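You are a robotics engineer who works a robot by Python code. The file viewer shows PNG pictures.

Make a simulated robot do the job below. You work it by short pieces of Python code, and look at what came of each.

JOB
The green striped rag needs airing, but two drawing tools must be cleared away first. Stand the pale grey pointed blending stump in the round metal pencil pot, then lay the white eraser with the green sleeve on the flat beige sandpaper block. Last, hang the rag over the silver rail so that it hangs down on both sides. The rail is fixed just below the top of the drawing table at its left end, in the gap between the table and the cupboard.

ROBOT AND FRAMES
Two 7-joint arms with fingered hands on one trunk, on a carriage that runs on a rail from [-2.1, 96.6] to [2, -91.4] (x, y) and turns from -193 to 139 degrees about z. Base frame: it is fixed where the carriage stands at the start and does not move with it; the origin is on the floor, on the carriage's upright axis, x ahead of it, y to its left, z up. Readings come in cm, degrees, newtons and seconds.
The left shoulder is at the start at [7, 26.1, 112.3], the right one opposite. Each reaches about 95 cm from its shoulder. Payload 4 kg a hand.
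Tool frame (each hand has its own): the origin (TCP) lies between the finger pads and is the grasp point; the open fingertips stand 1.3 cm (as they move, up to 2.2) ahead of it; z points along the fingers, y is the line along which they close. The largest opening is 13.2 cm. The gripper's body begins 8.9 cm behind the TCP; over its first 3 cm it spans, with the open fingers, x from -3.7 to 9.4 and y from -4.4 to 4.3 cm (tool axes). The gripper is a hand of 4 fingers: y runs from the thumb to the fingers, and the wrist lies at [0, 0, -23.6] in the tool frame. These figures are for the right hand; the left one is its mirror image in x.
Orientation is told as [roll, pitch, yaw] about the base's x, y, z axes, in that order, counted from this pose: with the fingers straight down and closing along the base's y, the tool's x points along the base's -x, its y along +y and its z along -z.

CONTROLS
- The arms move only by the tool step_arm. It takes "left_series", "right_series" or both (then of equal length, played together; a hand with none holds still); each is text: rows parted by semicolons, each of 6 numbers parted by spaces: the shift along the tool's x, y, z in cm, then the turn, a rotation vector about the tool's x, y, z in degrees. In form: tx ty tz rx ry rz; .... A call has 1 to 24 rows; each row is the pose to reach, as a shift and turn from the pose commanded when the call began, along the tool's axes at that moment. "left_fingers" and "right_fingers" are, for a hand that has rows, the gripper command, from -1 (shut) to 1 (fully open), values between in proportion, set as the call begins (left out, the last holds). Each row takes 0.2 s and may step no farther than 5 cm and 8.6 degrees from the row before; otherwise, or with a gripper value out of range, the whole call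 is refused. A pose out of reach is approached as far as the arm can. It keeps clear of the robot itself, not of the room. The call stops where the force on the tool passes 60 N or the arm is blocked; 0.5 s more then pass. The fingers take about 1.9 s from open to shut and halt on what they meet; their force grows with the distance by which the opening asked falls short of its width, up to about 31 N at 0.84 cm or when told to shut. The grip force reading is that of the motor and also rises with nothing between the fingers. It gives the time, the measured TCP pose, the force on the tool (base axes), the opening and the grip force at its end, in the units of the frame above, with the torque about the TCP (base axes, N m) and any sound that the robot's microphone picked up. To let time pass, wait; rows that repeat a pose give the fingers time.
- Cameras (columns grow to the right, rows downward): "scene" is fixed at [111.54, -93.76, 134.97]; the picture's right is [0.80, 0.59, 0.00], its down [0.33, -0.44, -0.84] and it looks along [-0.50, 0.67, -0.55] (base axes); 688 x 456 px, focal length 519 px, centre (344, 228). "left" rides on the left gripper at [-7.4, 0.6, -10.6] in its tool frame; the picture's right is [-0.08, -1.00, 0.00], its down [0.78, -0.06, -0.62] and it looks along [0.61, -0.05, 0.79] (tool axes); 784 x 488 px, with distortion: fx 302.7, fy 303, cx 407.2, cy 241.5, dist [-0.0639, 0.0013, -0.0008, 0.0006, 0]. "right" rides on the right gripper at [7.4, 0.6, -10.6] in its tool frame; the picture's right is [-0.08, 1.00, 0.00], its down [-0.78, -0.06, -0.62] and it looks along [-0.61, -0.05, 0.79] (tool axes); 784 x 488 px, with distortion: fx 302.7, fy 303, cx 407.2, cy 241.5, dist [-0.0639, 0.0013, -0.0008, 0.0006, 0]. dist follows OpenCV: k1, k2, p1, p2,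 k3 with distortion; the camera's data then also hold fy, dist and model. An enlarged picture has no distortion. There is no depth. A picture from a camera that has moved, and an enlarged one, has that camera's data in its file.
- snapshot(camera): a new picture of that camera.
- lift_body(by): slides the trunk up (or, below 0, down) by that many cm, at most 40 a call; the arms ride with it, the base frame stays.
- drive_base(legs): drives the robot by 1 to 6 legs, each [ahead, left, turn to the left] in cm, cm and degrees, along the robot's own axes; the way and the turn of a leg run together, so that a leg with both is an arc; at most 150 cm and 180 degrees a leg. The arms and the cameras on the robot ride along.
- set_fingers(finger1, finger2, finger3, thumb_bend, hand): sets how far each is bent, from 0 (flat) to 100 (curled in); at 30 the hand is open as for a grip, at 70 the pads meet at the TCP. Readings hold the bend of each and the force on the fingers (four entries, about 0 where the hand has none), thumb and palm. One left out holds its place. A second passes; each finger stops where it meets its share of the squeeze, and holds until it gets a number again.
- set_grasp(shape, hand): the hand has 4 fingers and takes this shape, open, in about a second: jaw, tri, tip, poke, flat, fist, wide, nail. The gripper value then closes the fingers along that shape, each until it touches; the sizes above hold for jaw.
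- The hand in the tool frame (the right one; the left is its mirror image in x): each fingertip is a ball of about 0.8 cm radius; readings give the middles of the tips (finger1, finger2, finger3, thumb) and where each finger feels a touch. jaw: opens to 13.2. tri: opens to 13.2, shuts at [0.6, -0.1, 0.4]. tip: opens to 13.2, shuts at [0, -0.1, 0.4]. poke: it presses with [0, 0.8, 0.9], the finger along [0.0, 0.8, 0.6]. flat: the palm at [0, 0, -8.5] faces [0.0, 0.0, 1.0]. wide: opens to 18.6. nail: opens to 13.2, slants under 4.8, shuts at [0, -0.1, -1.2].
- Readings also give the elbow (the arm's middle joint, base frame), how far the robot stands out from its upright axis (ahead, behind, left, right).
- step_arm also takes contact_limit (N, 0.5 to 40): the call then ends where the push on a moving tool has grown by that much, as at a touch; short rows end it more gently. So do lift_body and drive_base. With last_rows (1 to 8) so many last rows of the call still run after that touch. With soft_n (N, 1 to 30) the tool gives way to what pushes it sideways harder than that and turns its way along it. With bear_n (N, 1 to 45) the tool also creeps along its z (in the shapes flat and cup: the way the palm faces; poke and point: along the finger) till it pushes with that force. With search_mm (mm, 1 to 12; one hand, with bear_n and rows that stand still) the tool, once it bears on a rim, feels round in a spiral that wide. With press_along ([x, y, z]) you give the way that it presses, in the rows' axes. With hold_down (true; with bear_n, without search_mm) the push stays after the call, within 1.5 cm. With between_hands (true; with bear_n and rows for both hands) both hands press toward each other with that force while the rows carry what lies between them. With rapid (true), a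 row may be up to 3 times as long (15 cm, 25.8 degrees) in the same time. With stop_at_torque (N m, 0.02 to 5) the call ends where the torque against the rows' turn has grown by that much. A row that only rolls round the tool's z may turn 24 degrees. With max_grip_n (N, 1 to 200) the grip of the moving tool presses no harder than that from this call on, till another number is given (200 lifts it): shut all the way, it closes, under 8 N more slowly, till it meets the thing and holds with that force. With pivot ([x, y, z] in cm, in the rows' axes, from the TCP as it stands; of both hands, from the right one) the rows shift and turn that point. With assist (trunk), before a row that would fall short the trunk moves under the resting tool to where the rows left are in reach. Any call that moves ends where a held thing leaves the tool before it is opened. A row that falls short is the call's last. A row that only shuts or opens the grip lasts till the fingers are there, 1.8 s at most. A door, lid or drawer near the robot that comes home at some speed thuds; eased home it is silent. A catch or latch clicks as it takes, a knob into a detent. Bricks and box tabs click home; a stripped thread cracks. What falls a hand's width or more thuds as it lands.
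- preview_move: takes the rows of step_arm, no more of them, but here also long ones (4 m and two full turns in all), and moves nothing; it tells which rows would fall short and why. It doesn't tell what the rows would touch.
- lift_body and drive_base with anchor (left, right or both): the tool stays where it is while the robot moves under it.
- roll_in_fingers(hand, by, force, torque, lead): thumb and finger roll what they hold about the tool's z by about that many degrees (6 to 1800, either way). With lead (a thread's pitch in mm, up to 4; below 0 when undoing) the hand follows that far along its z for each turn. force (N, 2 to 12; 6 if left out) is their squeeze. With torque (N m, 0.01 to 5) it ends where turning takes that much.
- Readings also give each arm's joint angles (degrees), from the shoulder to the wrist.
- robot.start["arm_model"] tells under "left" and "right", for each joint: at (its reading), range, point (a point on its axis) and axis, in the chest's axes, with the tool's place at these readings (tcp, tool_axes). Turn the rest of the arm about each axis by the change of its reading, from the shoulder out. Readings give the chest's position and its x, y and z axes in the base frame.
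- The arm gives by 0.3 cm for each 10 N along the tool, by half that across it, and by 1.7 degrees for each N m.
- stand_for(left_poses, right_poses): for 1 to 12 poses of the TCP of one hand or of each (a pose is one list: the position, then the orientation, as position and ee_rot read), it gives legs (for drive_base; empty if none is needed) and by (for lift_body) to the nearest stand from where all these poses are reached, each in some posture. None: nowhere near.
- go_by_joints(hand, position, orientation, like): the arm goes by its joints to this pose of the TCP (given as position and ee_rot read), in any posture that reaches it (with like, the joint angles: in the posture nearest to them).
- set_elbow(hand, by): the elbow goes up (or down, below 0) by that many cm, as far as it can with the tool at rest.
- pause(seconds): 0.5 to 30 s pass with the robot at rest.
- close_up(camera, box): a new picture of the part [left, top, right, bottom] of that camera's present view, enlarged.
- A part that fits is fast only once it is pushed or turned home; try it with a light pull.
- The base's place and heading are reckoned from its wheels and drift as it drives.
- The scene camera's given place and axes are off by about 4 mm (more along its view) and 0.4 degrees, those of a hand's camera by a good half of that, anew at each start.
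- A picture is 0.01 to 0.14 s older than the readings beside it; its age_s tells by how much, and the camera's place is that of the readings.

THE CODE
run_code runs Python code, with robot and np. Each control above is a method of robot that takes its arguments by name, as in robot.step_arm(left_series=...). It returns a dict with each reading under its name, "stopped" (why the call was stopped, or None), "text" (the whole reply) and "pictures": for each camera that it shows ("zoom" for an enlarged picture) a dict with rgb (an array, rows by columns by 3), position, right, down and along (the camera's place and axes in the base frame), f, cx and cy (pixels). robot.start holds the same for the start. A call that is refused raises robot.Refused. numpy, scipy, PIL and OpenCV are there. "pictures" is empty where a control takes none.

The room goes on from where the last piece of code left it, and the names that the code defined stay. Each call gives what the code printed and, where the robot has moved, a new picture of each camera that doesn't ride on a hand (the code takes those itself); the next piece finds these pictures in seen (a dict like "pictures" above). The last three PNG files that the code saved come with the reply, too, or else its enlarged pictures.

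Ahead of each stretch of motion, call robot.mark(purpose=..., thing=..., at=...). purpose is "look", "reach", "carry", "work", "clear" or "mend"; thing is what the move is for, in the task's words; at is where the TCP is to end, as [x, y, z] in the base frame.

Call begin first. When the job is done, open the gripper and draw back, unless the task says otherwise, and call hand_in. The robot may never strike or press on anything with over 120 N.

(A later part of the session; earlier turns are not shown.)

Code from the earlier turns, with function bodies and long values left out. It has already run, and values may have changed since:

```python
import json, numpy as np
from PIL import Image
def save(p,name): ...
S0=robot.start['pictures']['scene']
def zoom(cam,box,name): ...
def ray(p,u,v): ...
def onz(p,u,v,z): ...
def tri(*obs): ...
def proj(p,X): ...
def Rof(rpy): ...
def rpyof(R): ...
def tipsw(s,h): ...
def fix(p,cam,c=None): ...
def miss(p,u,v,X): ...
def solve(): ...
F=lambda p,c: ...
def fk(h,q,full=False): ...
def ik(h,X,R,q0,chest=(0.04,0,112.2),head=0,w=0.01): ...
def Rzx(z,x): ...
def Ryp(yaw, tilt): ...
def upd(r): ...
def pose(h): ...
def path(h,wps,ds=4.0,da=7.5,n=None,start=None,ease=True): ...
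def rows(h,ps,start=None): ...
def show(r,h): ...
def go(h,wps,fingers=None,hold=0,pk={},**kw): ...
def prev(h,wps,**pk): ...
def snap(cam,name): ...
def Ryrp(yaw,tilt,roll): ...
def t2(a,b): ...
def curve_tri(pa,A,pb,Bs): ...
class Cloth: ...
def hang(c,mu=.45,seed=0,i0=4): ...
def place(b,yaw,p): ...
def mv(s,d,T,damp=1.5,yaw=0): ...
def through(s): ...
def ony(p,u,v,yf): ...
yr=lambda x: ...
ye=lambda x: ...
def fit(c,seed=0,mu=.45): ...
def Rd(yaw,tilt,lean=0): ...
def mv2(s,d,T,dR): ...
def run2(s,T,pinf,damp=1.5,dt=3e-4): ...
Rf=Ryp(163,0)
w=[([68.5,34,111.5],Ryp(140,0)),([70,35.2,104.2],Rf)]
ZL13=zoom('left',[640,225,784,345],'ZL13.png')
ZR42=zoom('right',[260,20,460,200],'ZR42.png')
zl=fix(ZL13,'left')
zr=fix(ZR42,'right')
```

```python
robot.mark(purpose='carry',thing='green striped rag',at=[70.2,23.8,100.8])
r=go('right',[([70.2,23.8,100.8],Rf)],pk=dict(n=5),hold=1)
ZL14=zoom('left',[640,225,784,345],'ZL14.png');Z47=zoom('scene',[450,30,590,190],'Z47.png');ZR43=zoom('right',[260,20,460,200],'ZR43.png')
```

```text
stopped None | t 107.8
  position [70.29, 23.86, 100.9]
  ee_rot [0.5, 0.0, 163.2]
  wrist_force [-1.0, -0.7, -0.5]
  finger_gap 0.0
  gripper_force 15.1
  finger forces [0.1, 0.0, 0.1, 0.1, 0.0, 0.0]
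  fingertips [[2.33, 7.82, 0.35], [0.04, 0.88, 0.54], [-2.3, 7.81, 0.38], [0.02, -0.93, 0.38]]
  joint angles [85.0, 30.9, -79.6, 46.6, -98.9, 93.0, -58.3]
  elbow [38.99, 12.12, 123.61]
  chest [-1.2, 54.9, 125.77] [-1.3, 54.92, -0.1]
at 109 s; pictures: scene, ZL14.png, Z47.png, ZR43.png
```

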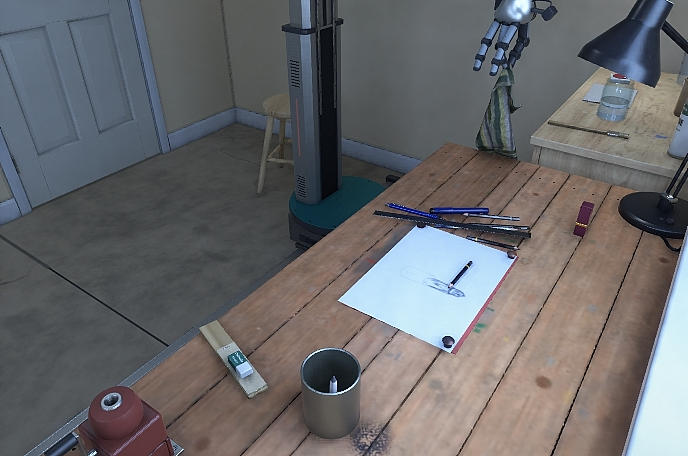

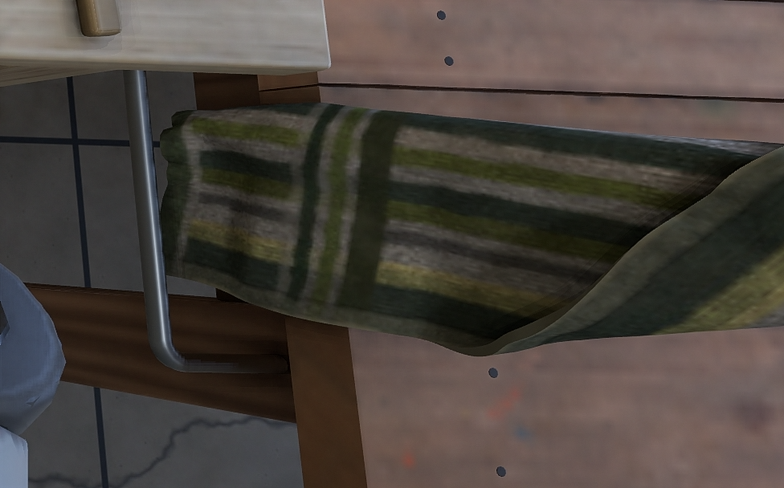

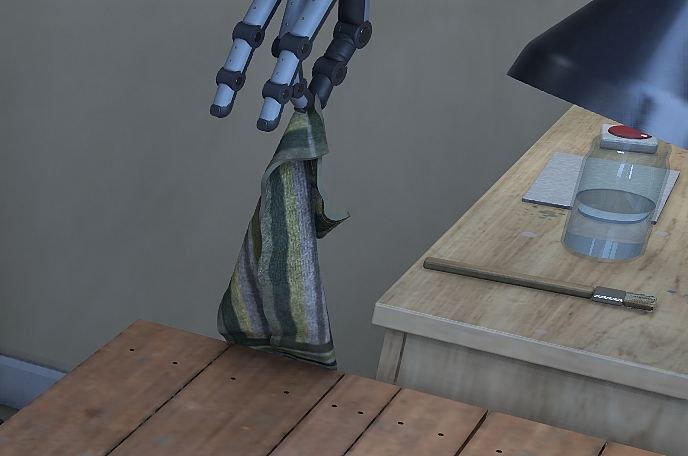

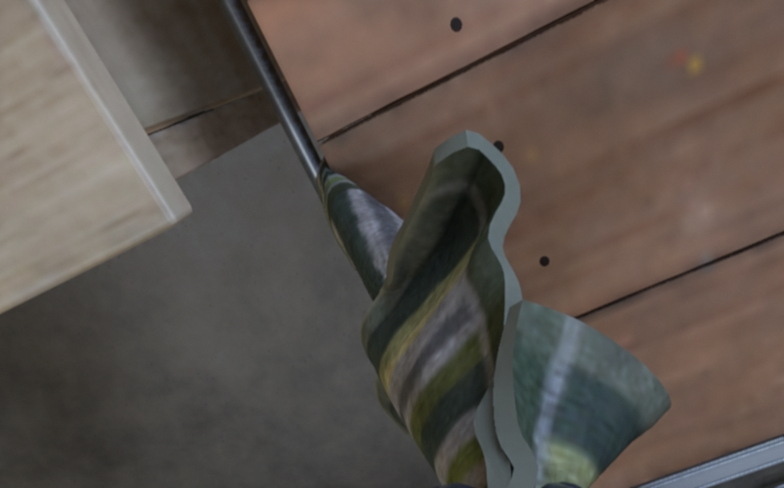

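```python
r=go('right',[([70.2,24.9,96.4],Rf)],pk=dict(n=6),hold=1)
ZL15=zoom('left',[630,225,774,345],'ZL15.png');Z48=zoom('scene',[450,30,590,190],'Z48.png');ZR44=zoom('right',[240,20,460,200],'ZR44.png')
```

```text
stopped None | t 110.2
  position [70.18, 24.86, 96.31]
  ee_rot [-0.3, -0.2, 163.1]
  wrist_force [-0.2, 0.0, 0.1]
  finger_gap 0.0
  gripper_force 15.4
  finger forces [0.0, 0.1, 0.0, 0.0, 0.1, 0.0]
  fingertips [[2.33, 7.82, 0.35], [0.04, 0.88, 0.54], [-2.3, 7.81, 0.38], [0.02, -0.93, 0.38]]
  joint angles [81.2, 30.1, -79.9, 46.4, -99.1, 88.9, -57.6]
  elbow [39.24, 12.45, 121.1]
  chest [-1.18, 54.91, 125.77] [-1.3, 54.92, -0.1]
at 111 s; pictures: scene, ZL15.png, Z48.png, ZR44.png
```

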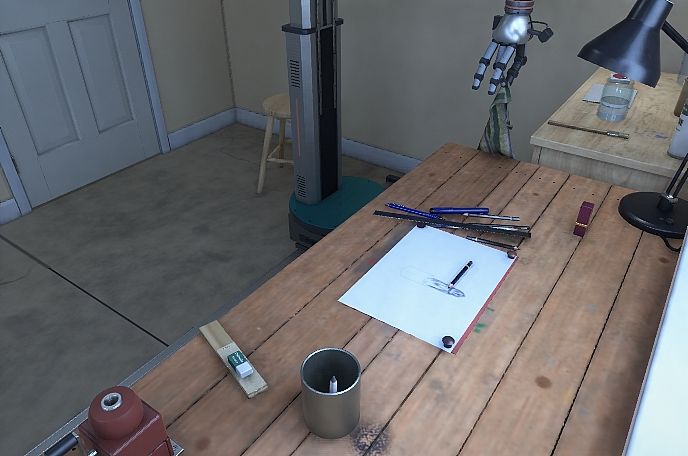

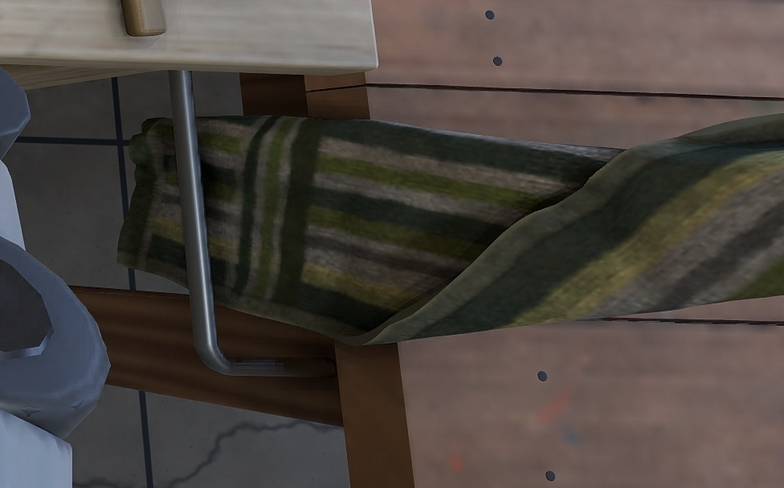

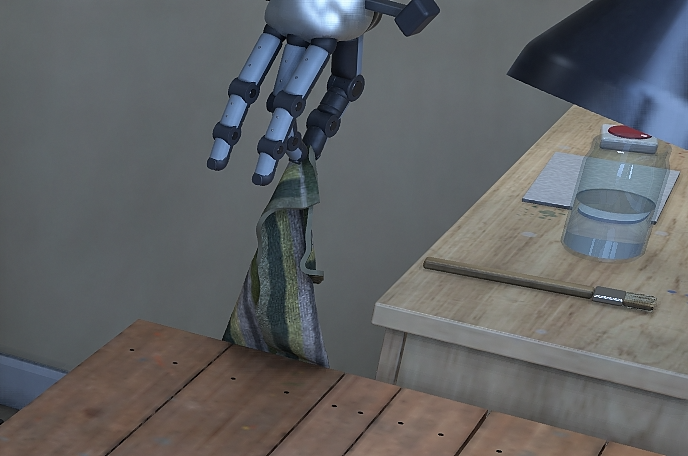

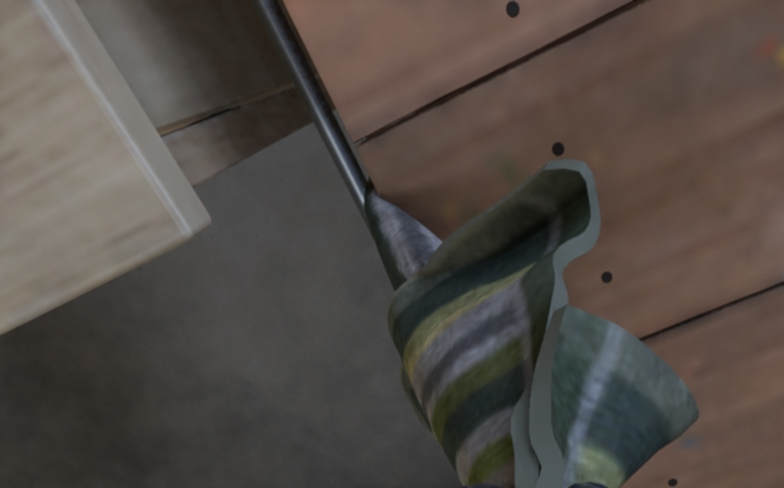

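```python
robot.mark(purpose='carry',thing='green striped rag',at=[71,30.3,83.8])
r=go('right',[([71,30.3,96.0],Rf)],pk=dict(n=4))
r=upd(robot.lift_body(by=-12.3));show(r,'right')
ZL16=zoom('left',[660,235,784,365],'ZL16.png');Z49=zoom('scene',[450,60,590,200],'Z49.png');R8=snap('right','R8.png')
ARC=[([70,38,82],Rd(141,4,3)),([68.8,45,76],Rd(122,9,7)),([68.3,47,66.5],Rd(114,13,9)),([68.3,42.8,56.2],Rd(112,14,10))]
prev('right',ARC,ds=2.4,da=5)
```

```text
stopped None | t 111.9
  position [70.99, 30.31, 95.98]
  ee_rot [0.1, 0.1, 162.6]
  wrist_force [-0.7, 0.6, -0.5]
  finger_gap 0.0
  gripper_force 15.2
  finger forces [0.0, 0.0, 0.0, 0.0, 0.0, 0.1]
  fingertips [[2.33, 7.82, 0.35], [0.04, 0.88, 0.54], [-2.3, 7.81, 0.38], [0.02, -0.93, 0.38]]
  joint angles [81.5, 23.9, -80.4, 43.5, -99.9, 88.6, -53.7]
  elbow [40.76, 16.34, 121.07]
  chest [-1.18, 54.91, 125.77] [-1.3, 54.92, -0.1]
stopped None | t 114.4
  position [70.89, 30.31, 83.74]
  ee_rot [0.1, 0.1, 162.7]
  wrist_force [0.6, 0.0, -0.1]
  finger_gap 0.0
  gripper_force 15.5
  finger forces [0.0, 0.1, 0.1, 0.1, 0.0, 0.0]
  fingertips [[2.33, 7.82, 0.35], [0.04, 0.88, 0.54], [-2.3, 7.81, 0.38], [0.02, -0.93, 0.38]]
  joint angles [81.3, 23.8, -79.9, 43.5, -100.3, 88.7, -53.7]
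  elbow [40.72, 16.13, 108.64]
  chest [-1.21, 54.99, 113.42] [-1.3, 54.92, -0.1]
19 rows
every row is in reach
right fingertips at the last pose, as now bent (base frame): [[62.0, 37.8, 55.2], [67.7, 42.4, 55.5], [60.5, 41.9, 53.8], [69.3, 43.1, 55.9]]
at 116 s; pictures: scene, ZL16.png, Z49.png, R8.png
```

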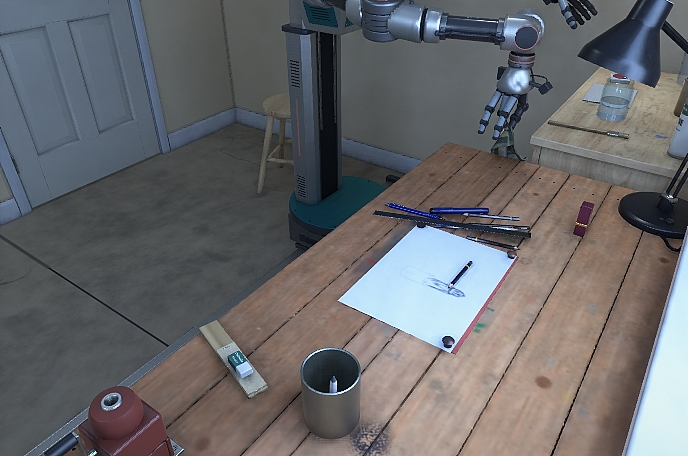

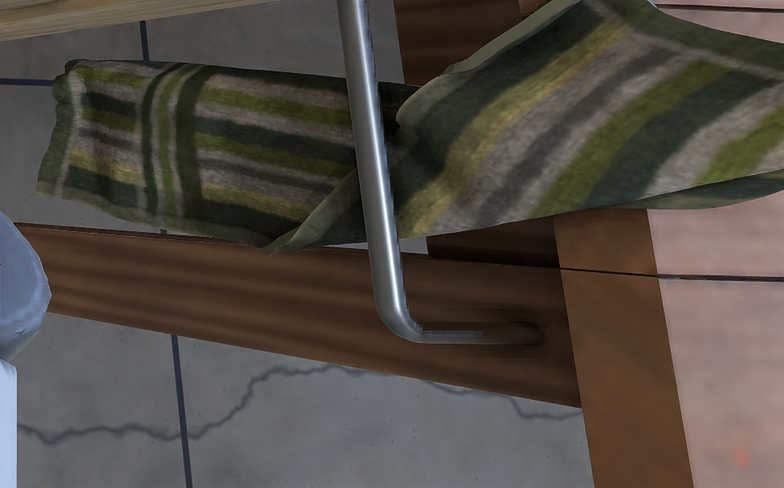

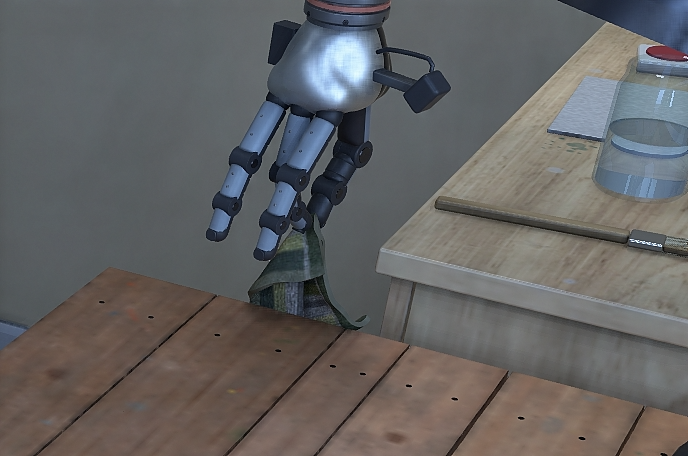

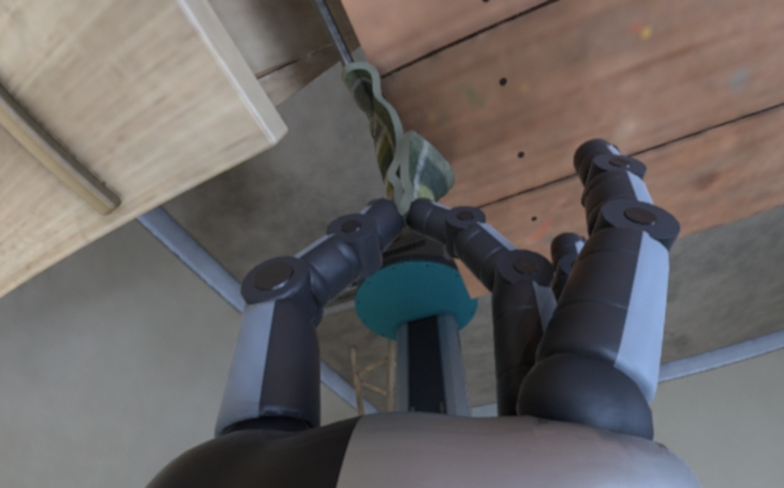

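```python
hp=np.array([[9.6,2.4,-8.7],[9.6,-1.4,-8.7],[9.6,2.4,-12.3],[9.6,-1.4,-12.3],[1.3,-6.9,-5.5],[-1.3,-6.9,-5.5],[3.2,9,0.5],[-3.2,9,.5],[3.2,11.2,-1],[4,-4.6,-12],[-4,-4.6,-12],[4,4.6,-12],[-7,2,-15],[-7,-2,-15],[0,-7,-23],[7,0,-23],[5,-5,-23]])
def dbox(X,lo,hi): return np.linalg.norm(X-np.clip(X,lo,hi),axis=1).min()
ps=path('right',ARC,ds=2.4,da=5);m=[]
for p,R in ps:
    X=p+hp@R.T;m.append([dbox(X,(55,-90,72.3),(130,30.2,75)),dbox(X,(75.4,35.4,77.5),(130,110,80)),dbox(X,(76.5,36.4,0),(130,110,78)),dbox(X,(61.5,24,68),(108,32.6,68))-.5])
m=np.array(m);print(m.min(0).round(1),m.argmin(0))
if m.min()>1.0:
    robot.mark(purpose='carry',thing='green striped rag',at=[68.3,42.8,56.2])
    r=go('right',ARC,pk=dict(ds=2.4,da=5),hold=1)
    L3=snap('left','L3.png');R9=snap('right','R9.png');ZL17=zoom('left',[620,235,784,375],'ZL17.png')
```

```text
[5.3 1.5 2.7 2.3] [ 6 10 11 18]
stopped None | t 119.8
  position [68.25, 42.82, 56.05]
  ee_rot [-9.5, 17.2, 109.7]
  wrist_force [1.3, -0.2, -0.3]
  finger_gap 0.0
  gripper_force 14.6
  finger forces [0.0, 0.0, 0.0, 0.1, 0.0, 0.0]
  fingertips [[2.33, 7.82, 0.35], [0.04, 0.88, 0.54], [-2.3, 7.81, 0.38], [-0.07, -0.9, 0.41]]
  joint angles [61.1, -0.4, -88.9, 24.5, -125.4, 58.8, 16.9]
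  elbow [38.13, 32.04, 95.44]
  chest [-1.16, 54.98, 113.42] [-1.3, 54.92, -0.1]
at 122 s; pictures: scene, L3.png, R9.png, ZL17.png
```

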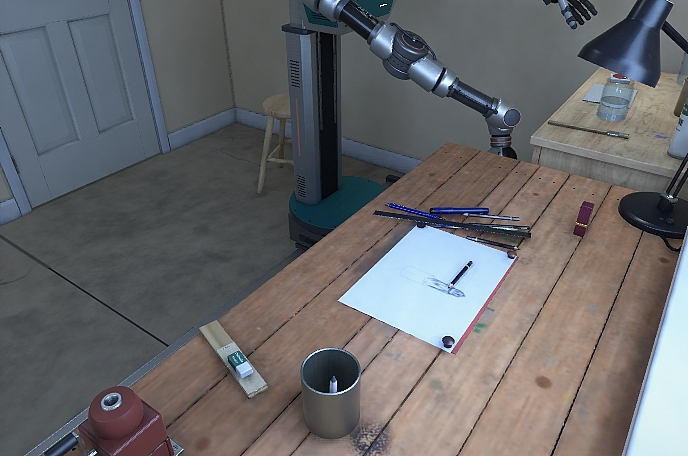

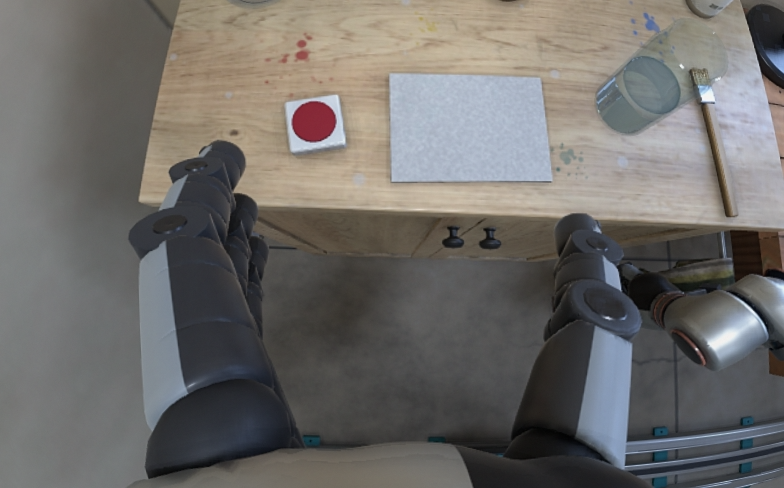

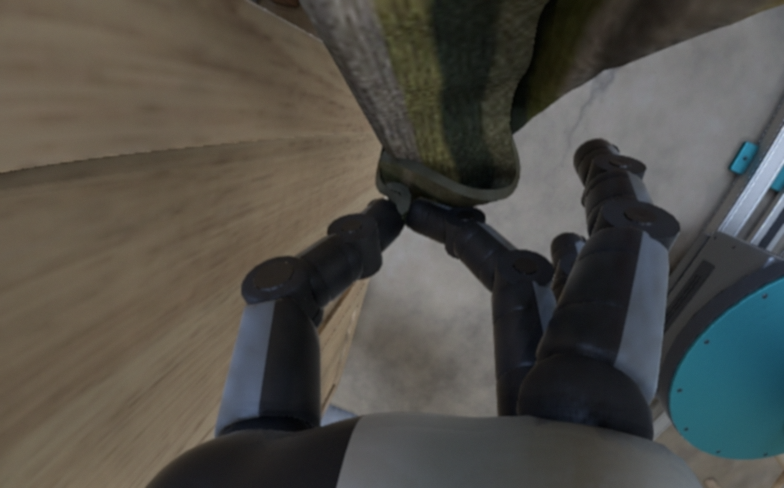

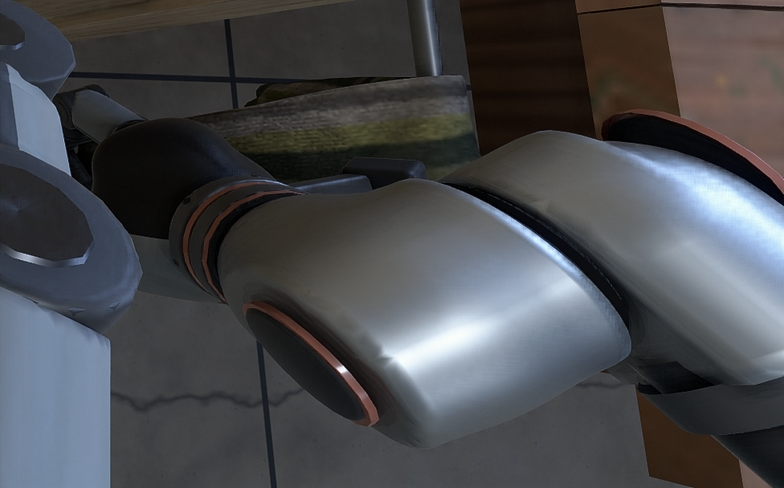

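```python
ZL18=zoom('left',[645,245,745,300],'ZL18.png');Image.fromarray(ZL18['rgb']).point(lambda v:int(255*(v/255)**0.6)).save('a.png')
zl=fix(ZL17,'left')
for y in(30,31,32.5): print(y,ony(zl,246,103,lambda x:y).round(1),ony(fix(ZL16,'left'),52,90,lambda x:y).round(1),ony(fix(ZL16,'left'),38,188,lambda x:y).round(1))
print('crest',ony(zl,465,78,yr).round(1),ony(zl,478,152,yr).round(1),'rail',ony(zl,428,60,yr).round(1))
```

```text
30 [72.1 30.  55.6] [73.9 30.  48. ] [67.3 30.  46.4]
31 [72.  31.  56.6] [73.8 31.  49.1] [67.3 31.  47.5]
32.5 [71.8 32.5 58.1] [73.6 32.5 50.8] [67.2 32.5 49.2]
crest [72.5 32.6 69.5] [68.9 32.6 69.6] rail [73.6 32.7 68. ]
at 122 s; pictures: ZL18.png, a.png
```

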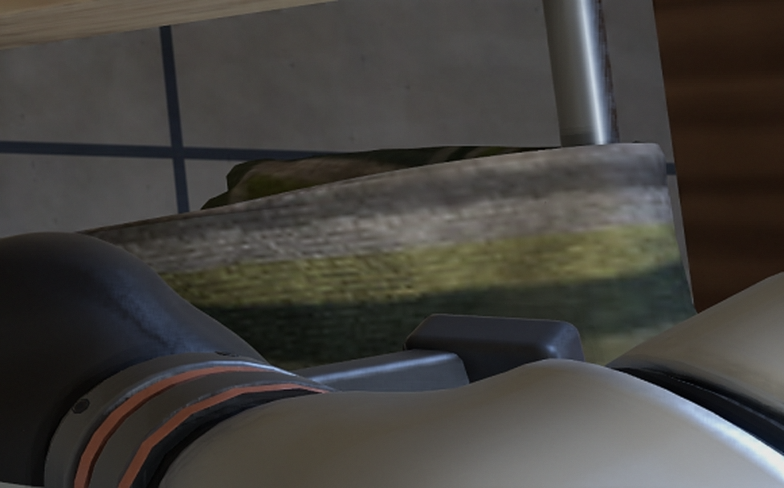

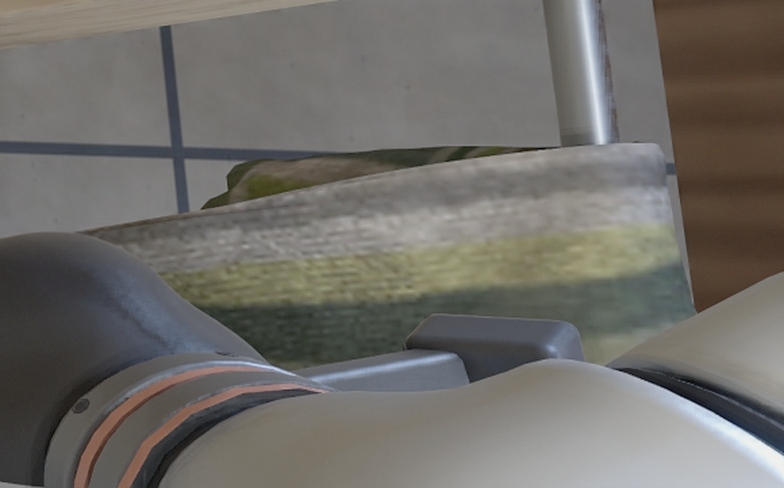

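```python
def clr(ps):
    m=[]
    for p,R in ps:
        X=p+hp@R.T;m.append([dbox(X,(55,-90,72.3),(130,30.2,75)),dbox(X,(75.4,35.4,77.5),(130,110,80)),dbox(X,(76.5,36.4,0),(130,110,78)),dbox(X,(61.5,24,68),(108,32.6,68))-.5])
    return np.array(m).min(0).round(1)
Rq=Rd(113,14,10)
UP=[([68.3,44.6,66],Rq),([68.5,43.2,73.5],Rq),([68.8,40,77.3],Rq)]
DN=[([68.4,43.6,72.5],Rq),([68.3,44.3,66],Rd(112,17,10)),([68.3,41.6,59.8],Rd(112,21,10))]
c1=clr(path('right',UP,ds=2.6));c2=clr(path('right',DN,ds=2.4,start=(np.array(UP[-1][0]),Rq)));print(c1,c2)
if min(c1.min(),c2.min())>1.0:
    robot.mark(purpose='mend',thing='green striped rag',at=[68.3,41.6,59.8])
    r=go('right',UP,pk=dict(ds=2.6),hold=2)
    R10=snap('right','R10.png');ZL19=zoom('left',[620,235,784,375],'ZL19.png')
```

```text
[3.6 1.7 2.9 2.5] [4.  1.7 2.9 3.7]
stopped None | t 124.4
  position [68.61, 39.93, 77.47]
  ee_rot [-9.9, 17.8, 110.1]
  wrist_force [0.4, 0.2, 0.2]
  finger_gap 0.0
  gripper_force 14.8
  finger forces [0.1, 0.0, 0.1, 0.0, 0.1, 0.0]
  fingertips [[2.33, 7.82, 0.35], [0.04, 0.88, 0.54], [-2.3, 7.81, 0.38], [-0.07, -0.9, 0.41]]
  joint angles [78.8, 17.9, -88.9, 62.6, -118.9, 81.7, 26.0]
  elbow [41.53, 20.21, 106.47]
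  chest [-1.22, 54.95, 113.51] [-1.3, 54.92, -0.1]
at 126 s; pictures: scene, R10.png, ZL19.png
```

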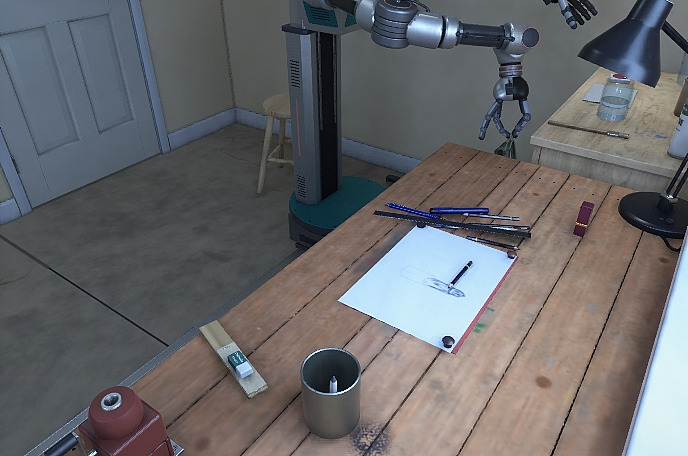

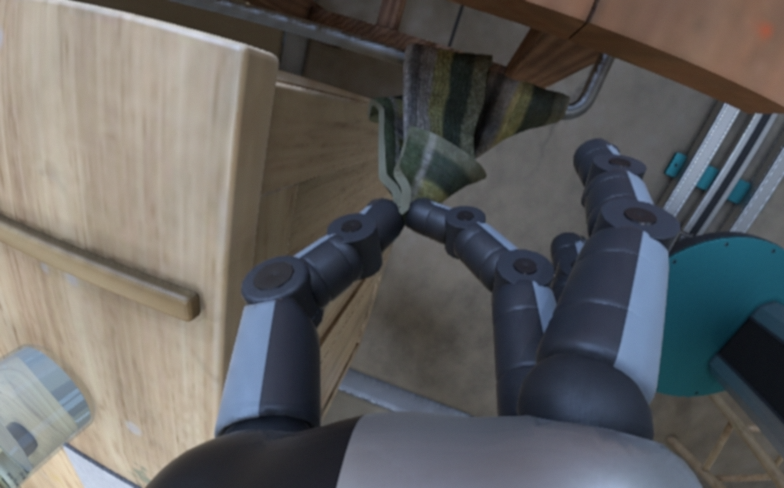

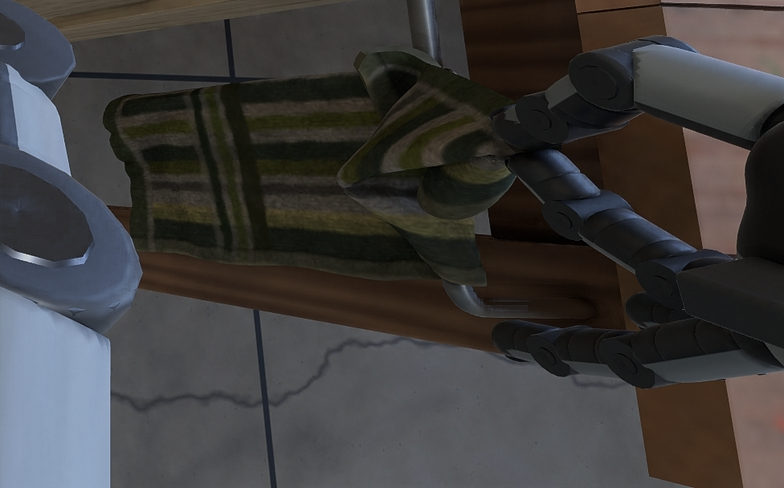

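```python
zl=fix(ZL19,'left')
for y in(30,31,32): print(y,[ony(zl,u,v,lambda x:y).round(1) for u,v in[(103,115),(125,175),(133,247)]],'stripe',ony(zl,248,170,lambda x:y).round(1))
```

```text
30 [array([71.7, 30. , 44.2]), array([67.2, 30. , 45.9]), array([62. , 30. , 46.2])] stripe [67.8 30.  55.4]
31 [array([71.6, 31. , 45.4]), array([67.2, 31. , 47.1]), array([62. , 31. , 47.4])] stripe [67.8 31.  56.4]
32 [array([71.5, 32. , 46.6]), array([67.2, 32. , 48.2]), array([62.1, 32. , 48.5])] stripe [67.7 32.  57.4]
at 126 s; pictures: none, as the robot has not moved
```

```python
DN[-1]=([68.5,41.6,59.6],Rd(112,21,10))
robot.mark(purpose='carry',thing='green striped rag',at=[68.5,41.6,59.6])
r=go('right',DN,pk=dict(ds=2.2),hold=1)
R11=snap('right','R11.png');ZL20=zoom('left',[620,235,784,375],'ZL20.png')
Image.fromarray(ZL20['rgb']).point(lambda v:int(255*(v/255)**0.6)).save('a.png')
```

```text
stopped None | t 129.5
  position [68.5, 41.64, 59.5]
  ee_rot [-10.1, 24.5, 108.0]
  wrist_force [-0.6, 0.1, -0.4]
  finger_gap 0.0
  gripper_force 15.4
  finger forces [0.1, 0.0, 0.0, 0.0, 0.0, 0.1]
  fingertips [[2.33, 7.82, 0.35], [0.04, 0.88, 0.54], [-2.3, 7.81, 0.38], [-0.07, -0.9, 0.41]]
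  joint angles [64.7, 1.1, -94.3, 33.0, -129.6, 66.1, 26.5]
  elbow [39.25, 30.61, 97.7]
  chest [-1.23, 54.92, 113.51] [-1.3, 54.92, -0.1]
at 130 s; pictures: scene, R11.png, ZL20.png, a.png
```

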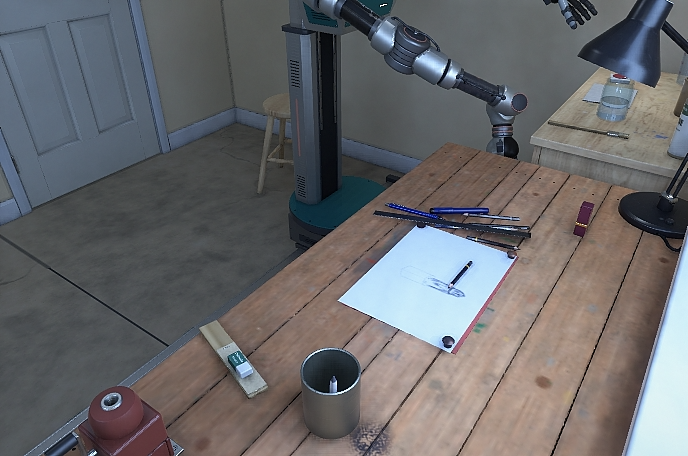

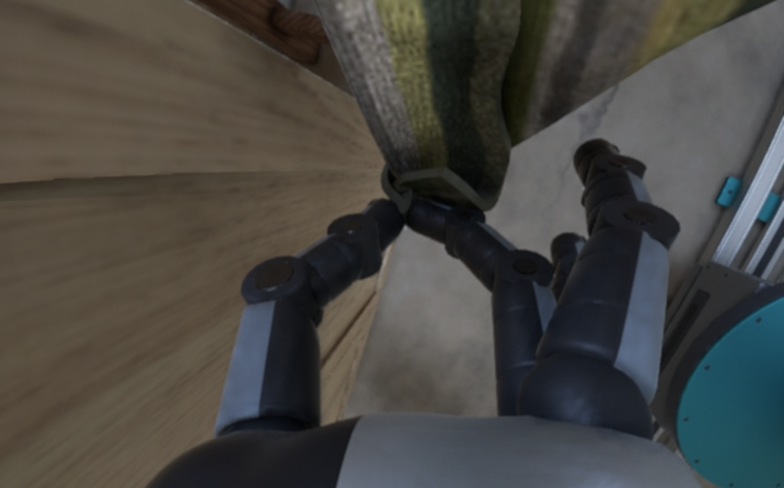

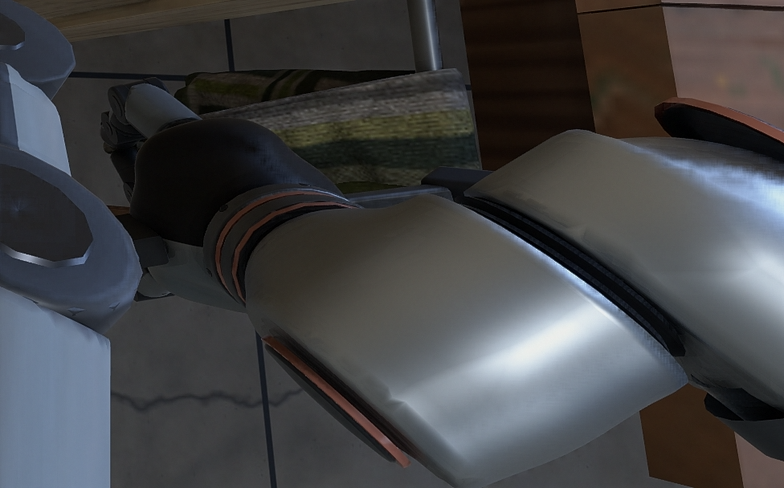

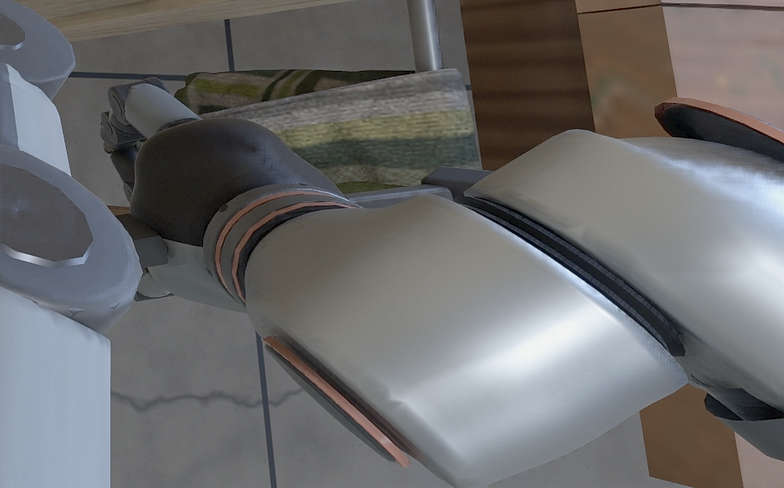

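```python
zl=fix(ZL20,'left');zi=ony(zl,175,95,lambda x:31.0);print(zi.round(1))
if 50<zi[2]<54.5:
    robot.mark(purpose='clear',thing='green striped rag',at=[46,43,92])
    r=upd(robot.step_arm(right_series='; '.join(['0 0 0 0 0 0']*4),right_fingers=-0.4));show(r,'right')
R12=snap('right','R12.png');ZL21=zoom('left',[620,235,784,375],'ZL21.png')
```

```text
[72.8 31.  51.6]
stopped None | t 131.6
  position [68.49, 41.66, 59.51]
  ee_rot [-10.1, 24.5, 108.0]
  wrist_force [-0.5, 2.0, 0.1]
  finger_gap 4.07
  gripper_force 0.0
  finger forces [0.1, 0.0, 0.0, 0.0, 0.0, 0.1]
  fingertips [[2.36, 10.14, -1.08], [0.02, 2.83, 0.42], [-2.3, 10.1, -1.07], [0.02, -2.98, 0.26]]
  joint angles [64.7, 1.1, -94.3, 33.0, -129.6, 66.2, 26.5]
  elbow [39.25, 30.61, 97.7]
  chest [-1.23, 54.93, 113.51] [-1.3, 54.92, -0.1]
at 133 s; pictures: scene, R12.png, ZL21.png
```

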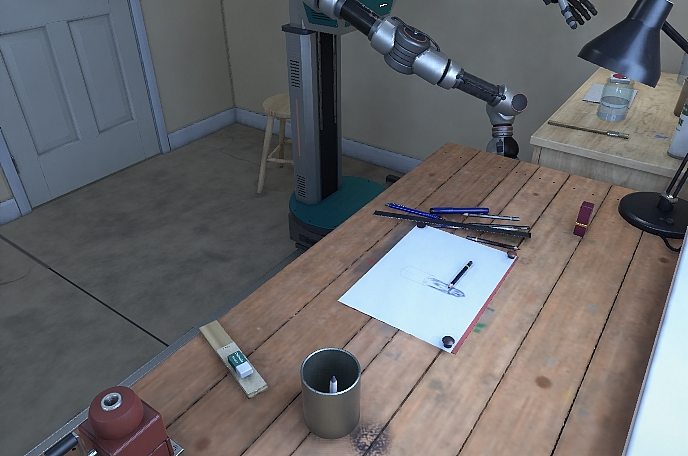

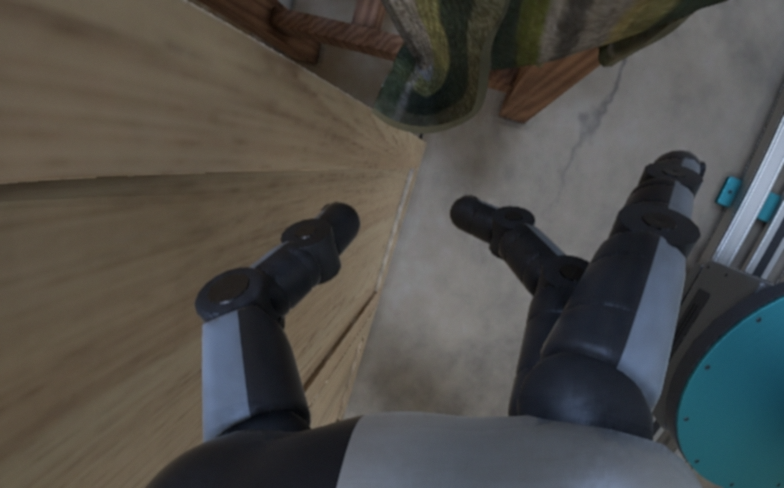

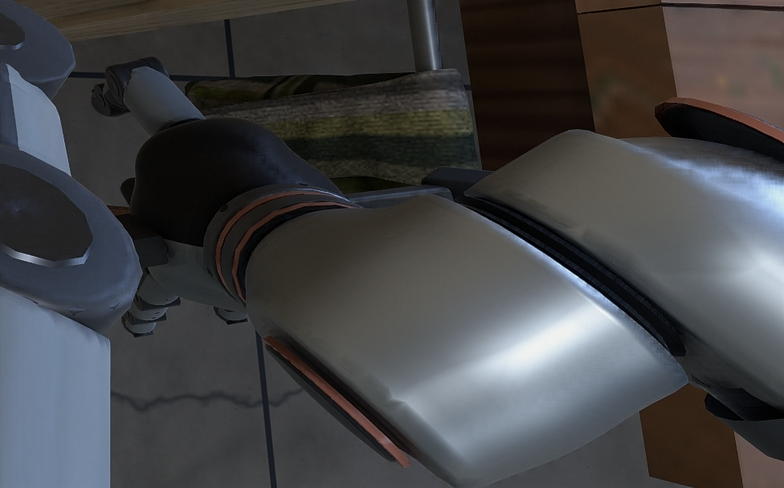

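```python
OUT=[([63.5,45,63],Rd(112,19,10)),([54,47,74],Rd(112,10,7)),([47,43,89],Rd(112,0,0))]
print(clr(path('right',OUT,ds=3.6)));prev('right',OUT,ds=3.6)
r=go('right',OUT,fingers=1,pk=dict(ds=3.6))
ZL22=zoom('left',[630,235,784,345],'ZL22.png');R13=snap('right','R13.png')
Image.fromarray(ZL22['rgb']).point(lambda v:int(255*(v/255)**0.65)).save('a.png')
```

```text
[6.1 7.5 4.2 4.6]
12 rows
every row is in reach
right fingertips at the last pose, as now bent (base frame): [[38.6, 37.1, 90.1], [44.5, 42.0, 88.5], [36.9, 41.4, 90.0], [49.9, 44.1, 88.7]]
stopped None | t 135.6
  position [47.1, 42.98, 89.09]
  ee_rot [0.0, 0.3, 111.9]
  wrist_force [0.2, 0.3, -0.3]
  finger_gap 13.17
  gripper_force 0.0
  finger forces [0.1, 0.1, 0.0, 0.0, 0.0, 0.1]
  fingertips [[2.36, 10.14, -1.08], [0.04, 7.33, 0.49], [-2.3, 10.1, -1.07], [0.0, -7.54, 0.34]]
  joint angles [80.4, 32.4, -78.3, 102.9, -96.6, 98.2, 47.1]
  elbow [38.23, 11.39, 108.61]
  chest [-1.23, 54.94, 113.47] [-1.3, 54.92, -0.1]
at 136 s; pictures: scene, ZL22.png, R13.png, a.png
```

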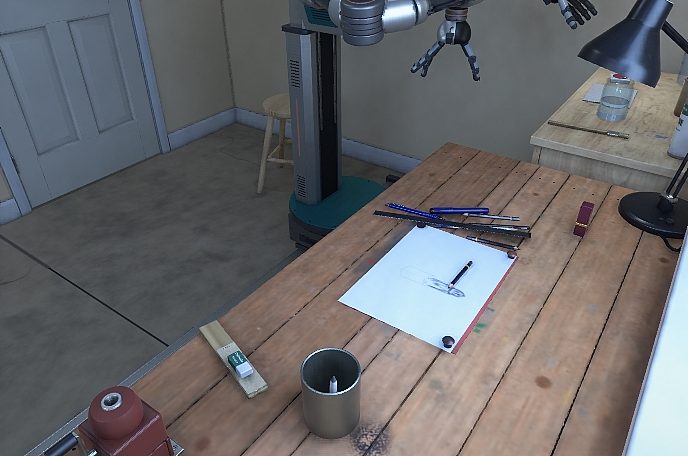

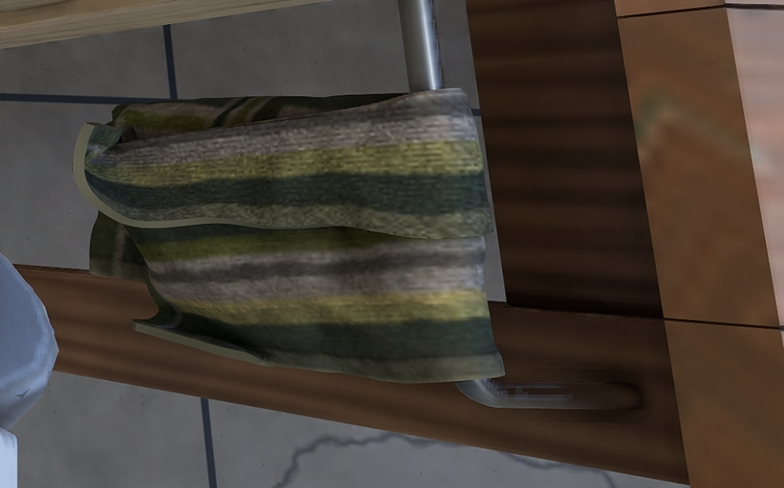

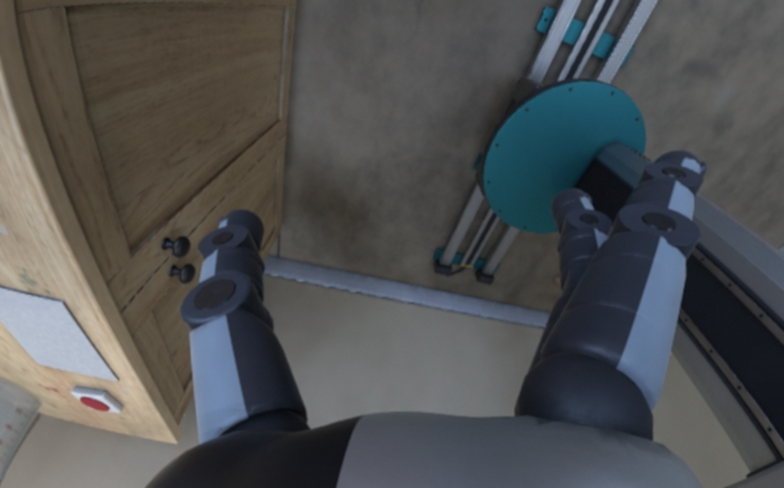

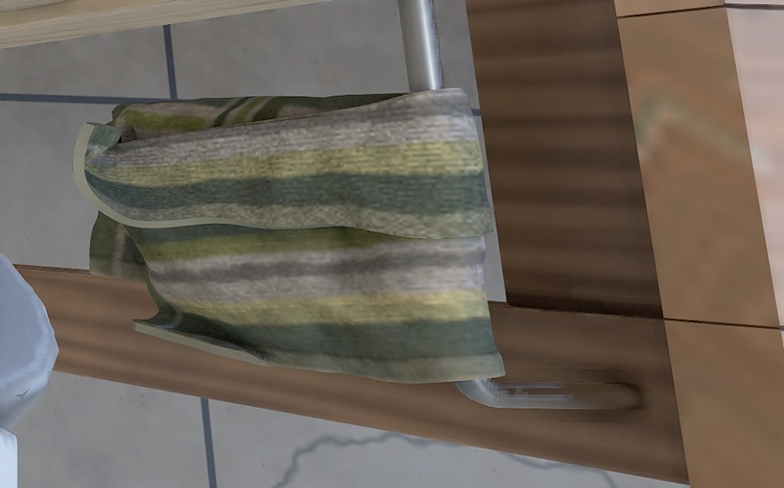

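```python
r=upd(robot.pause(seconds=4))
ZL23=zoom('left',[630,235,784,345],'ZL23.png')
Z50=zoom('scene',[185,305,385,445],'Z50.png')
S1=robot.snapshot(camera='scene')['pictures']['scene']
Image.fromarray(np.clip(np.abs(S1['rgb'].astype(int)-S0['rgb'].astype(int))*2,0,255).astype('uint8')).save('a.png')
zl=fix(ZL23,'left');print('inner',ony(zl,112,115,lambda x:31).round(1),ony(zl,90,270,lambda x:31).round(1),'outer',ony(zl,75,165,lambda x:35).round(1),ony(zl,134,328,lambda x:34).round(1))
s0=fix(S0,'scene');print('paper',onz(s0,455,353,75.1).round(1),onz(s0,451,353,75.1).round(1),onz(s0,453,343,76).round(1),onz(s0,448,341,76).round(1))
```

```text
inner [73.1 31.  52.3] [64.9 31.  50.4] outer [70.2 35.  54.2] [62.3 34.  55.8]
paper [ 91.8 -39.7  75.1] [ 91.3 -40.   75.1] [ 90.9 -38.8  76. ] [ 90.1 -38.9  76. ]
at 140 s; pictures: scene, ZL23.png, Z50.png, a.png
```

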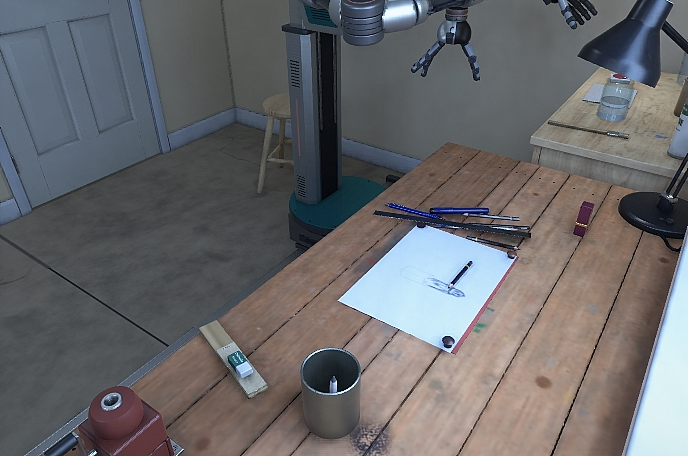

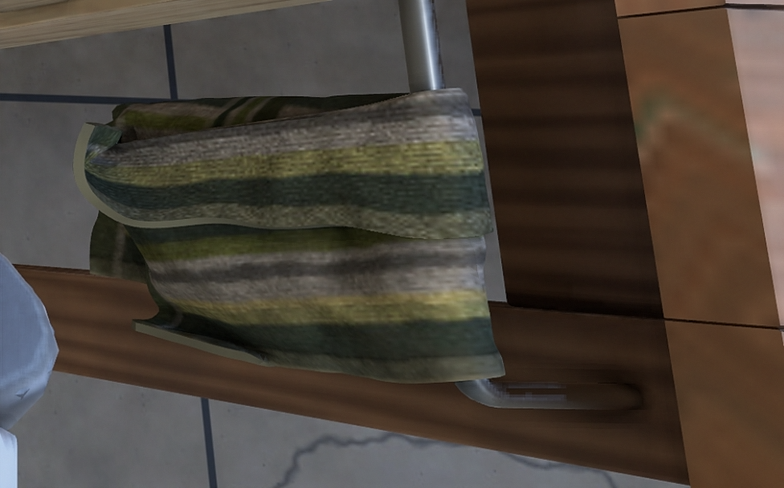

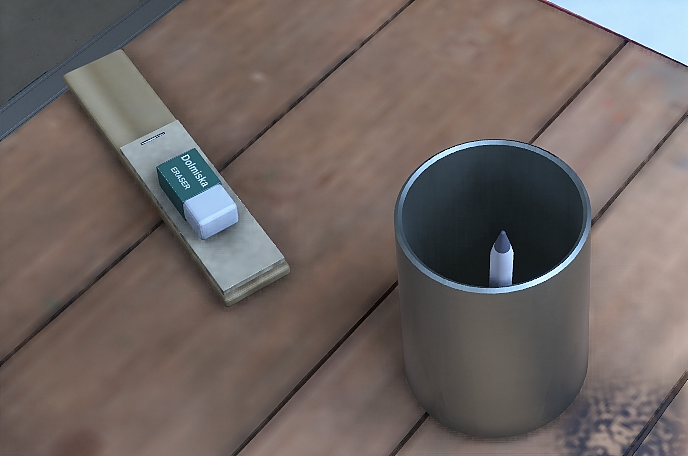

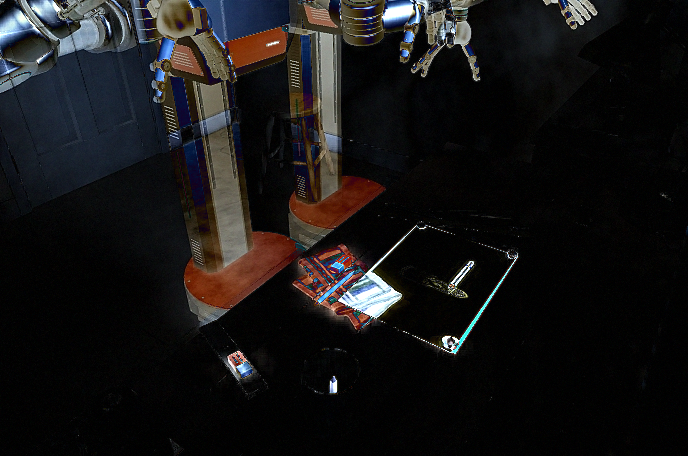

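Request:
hand_in()

```text
Handed in.
```

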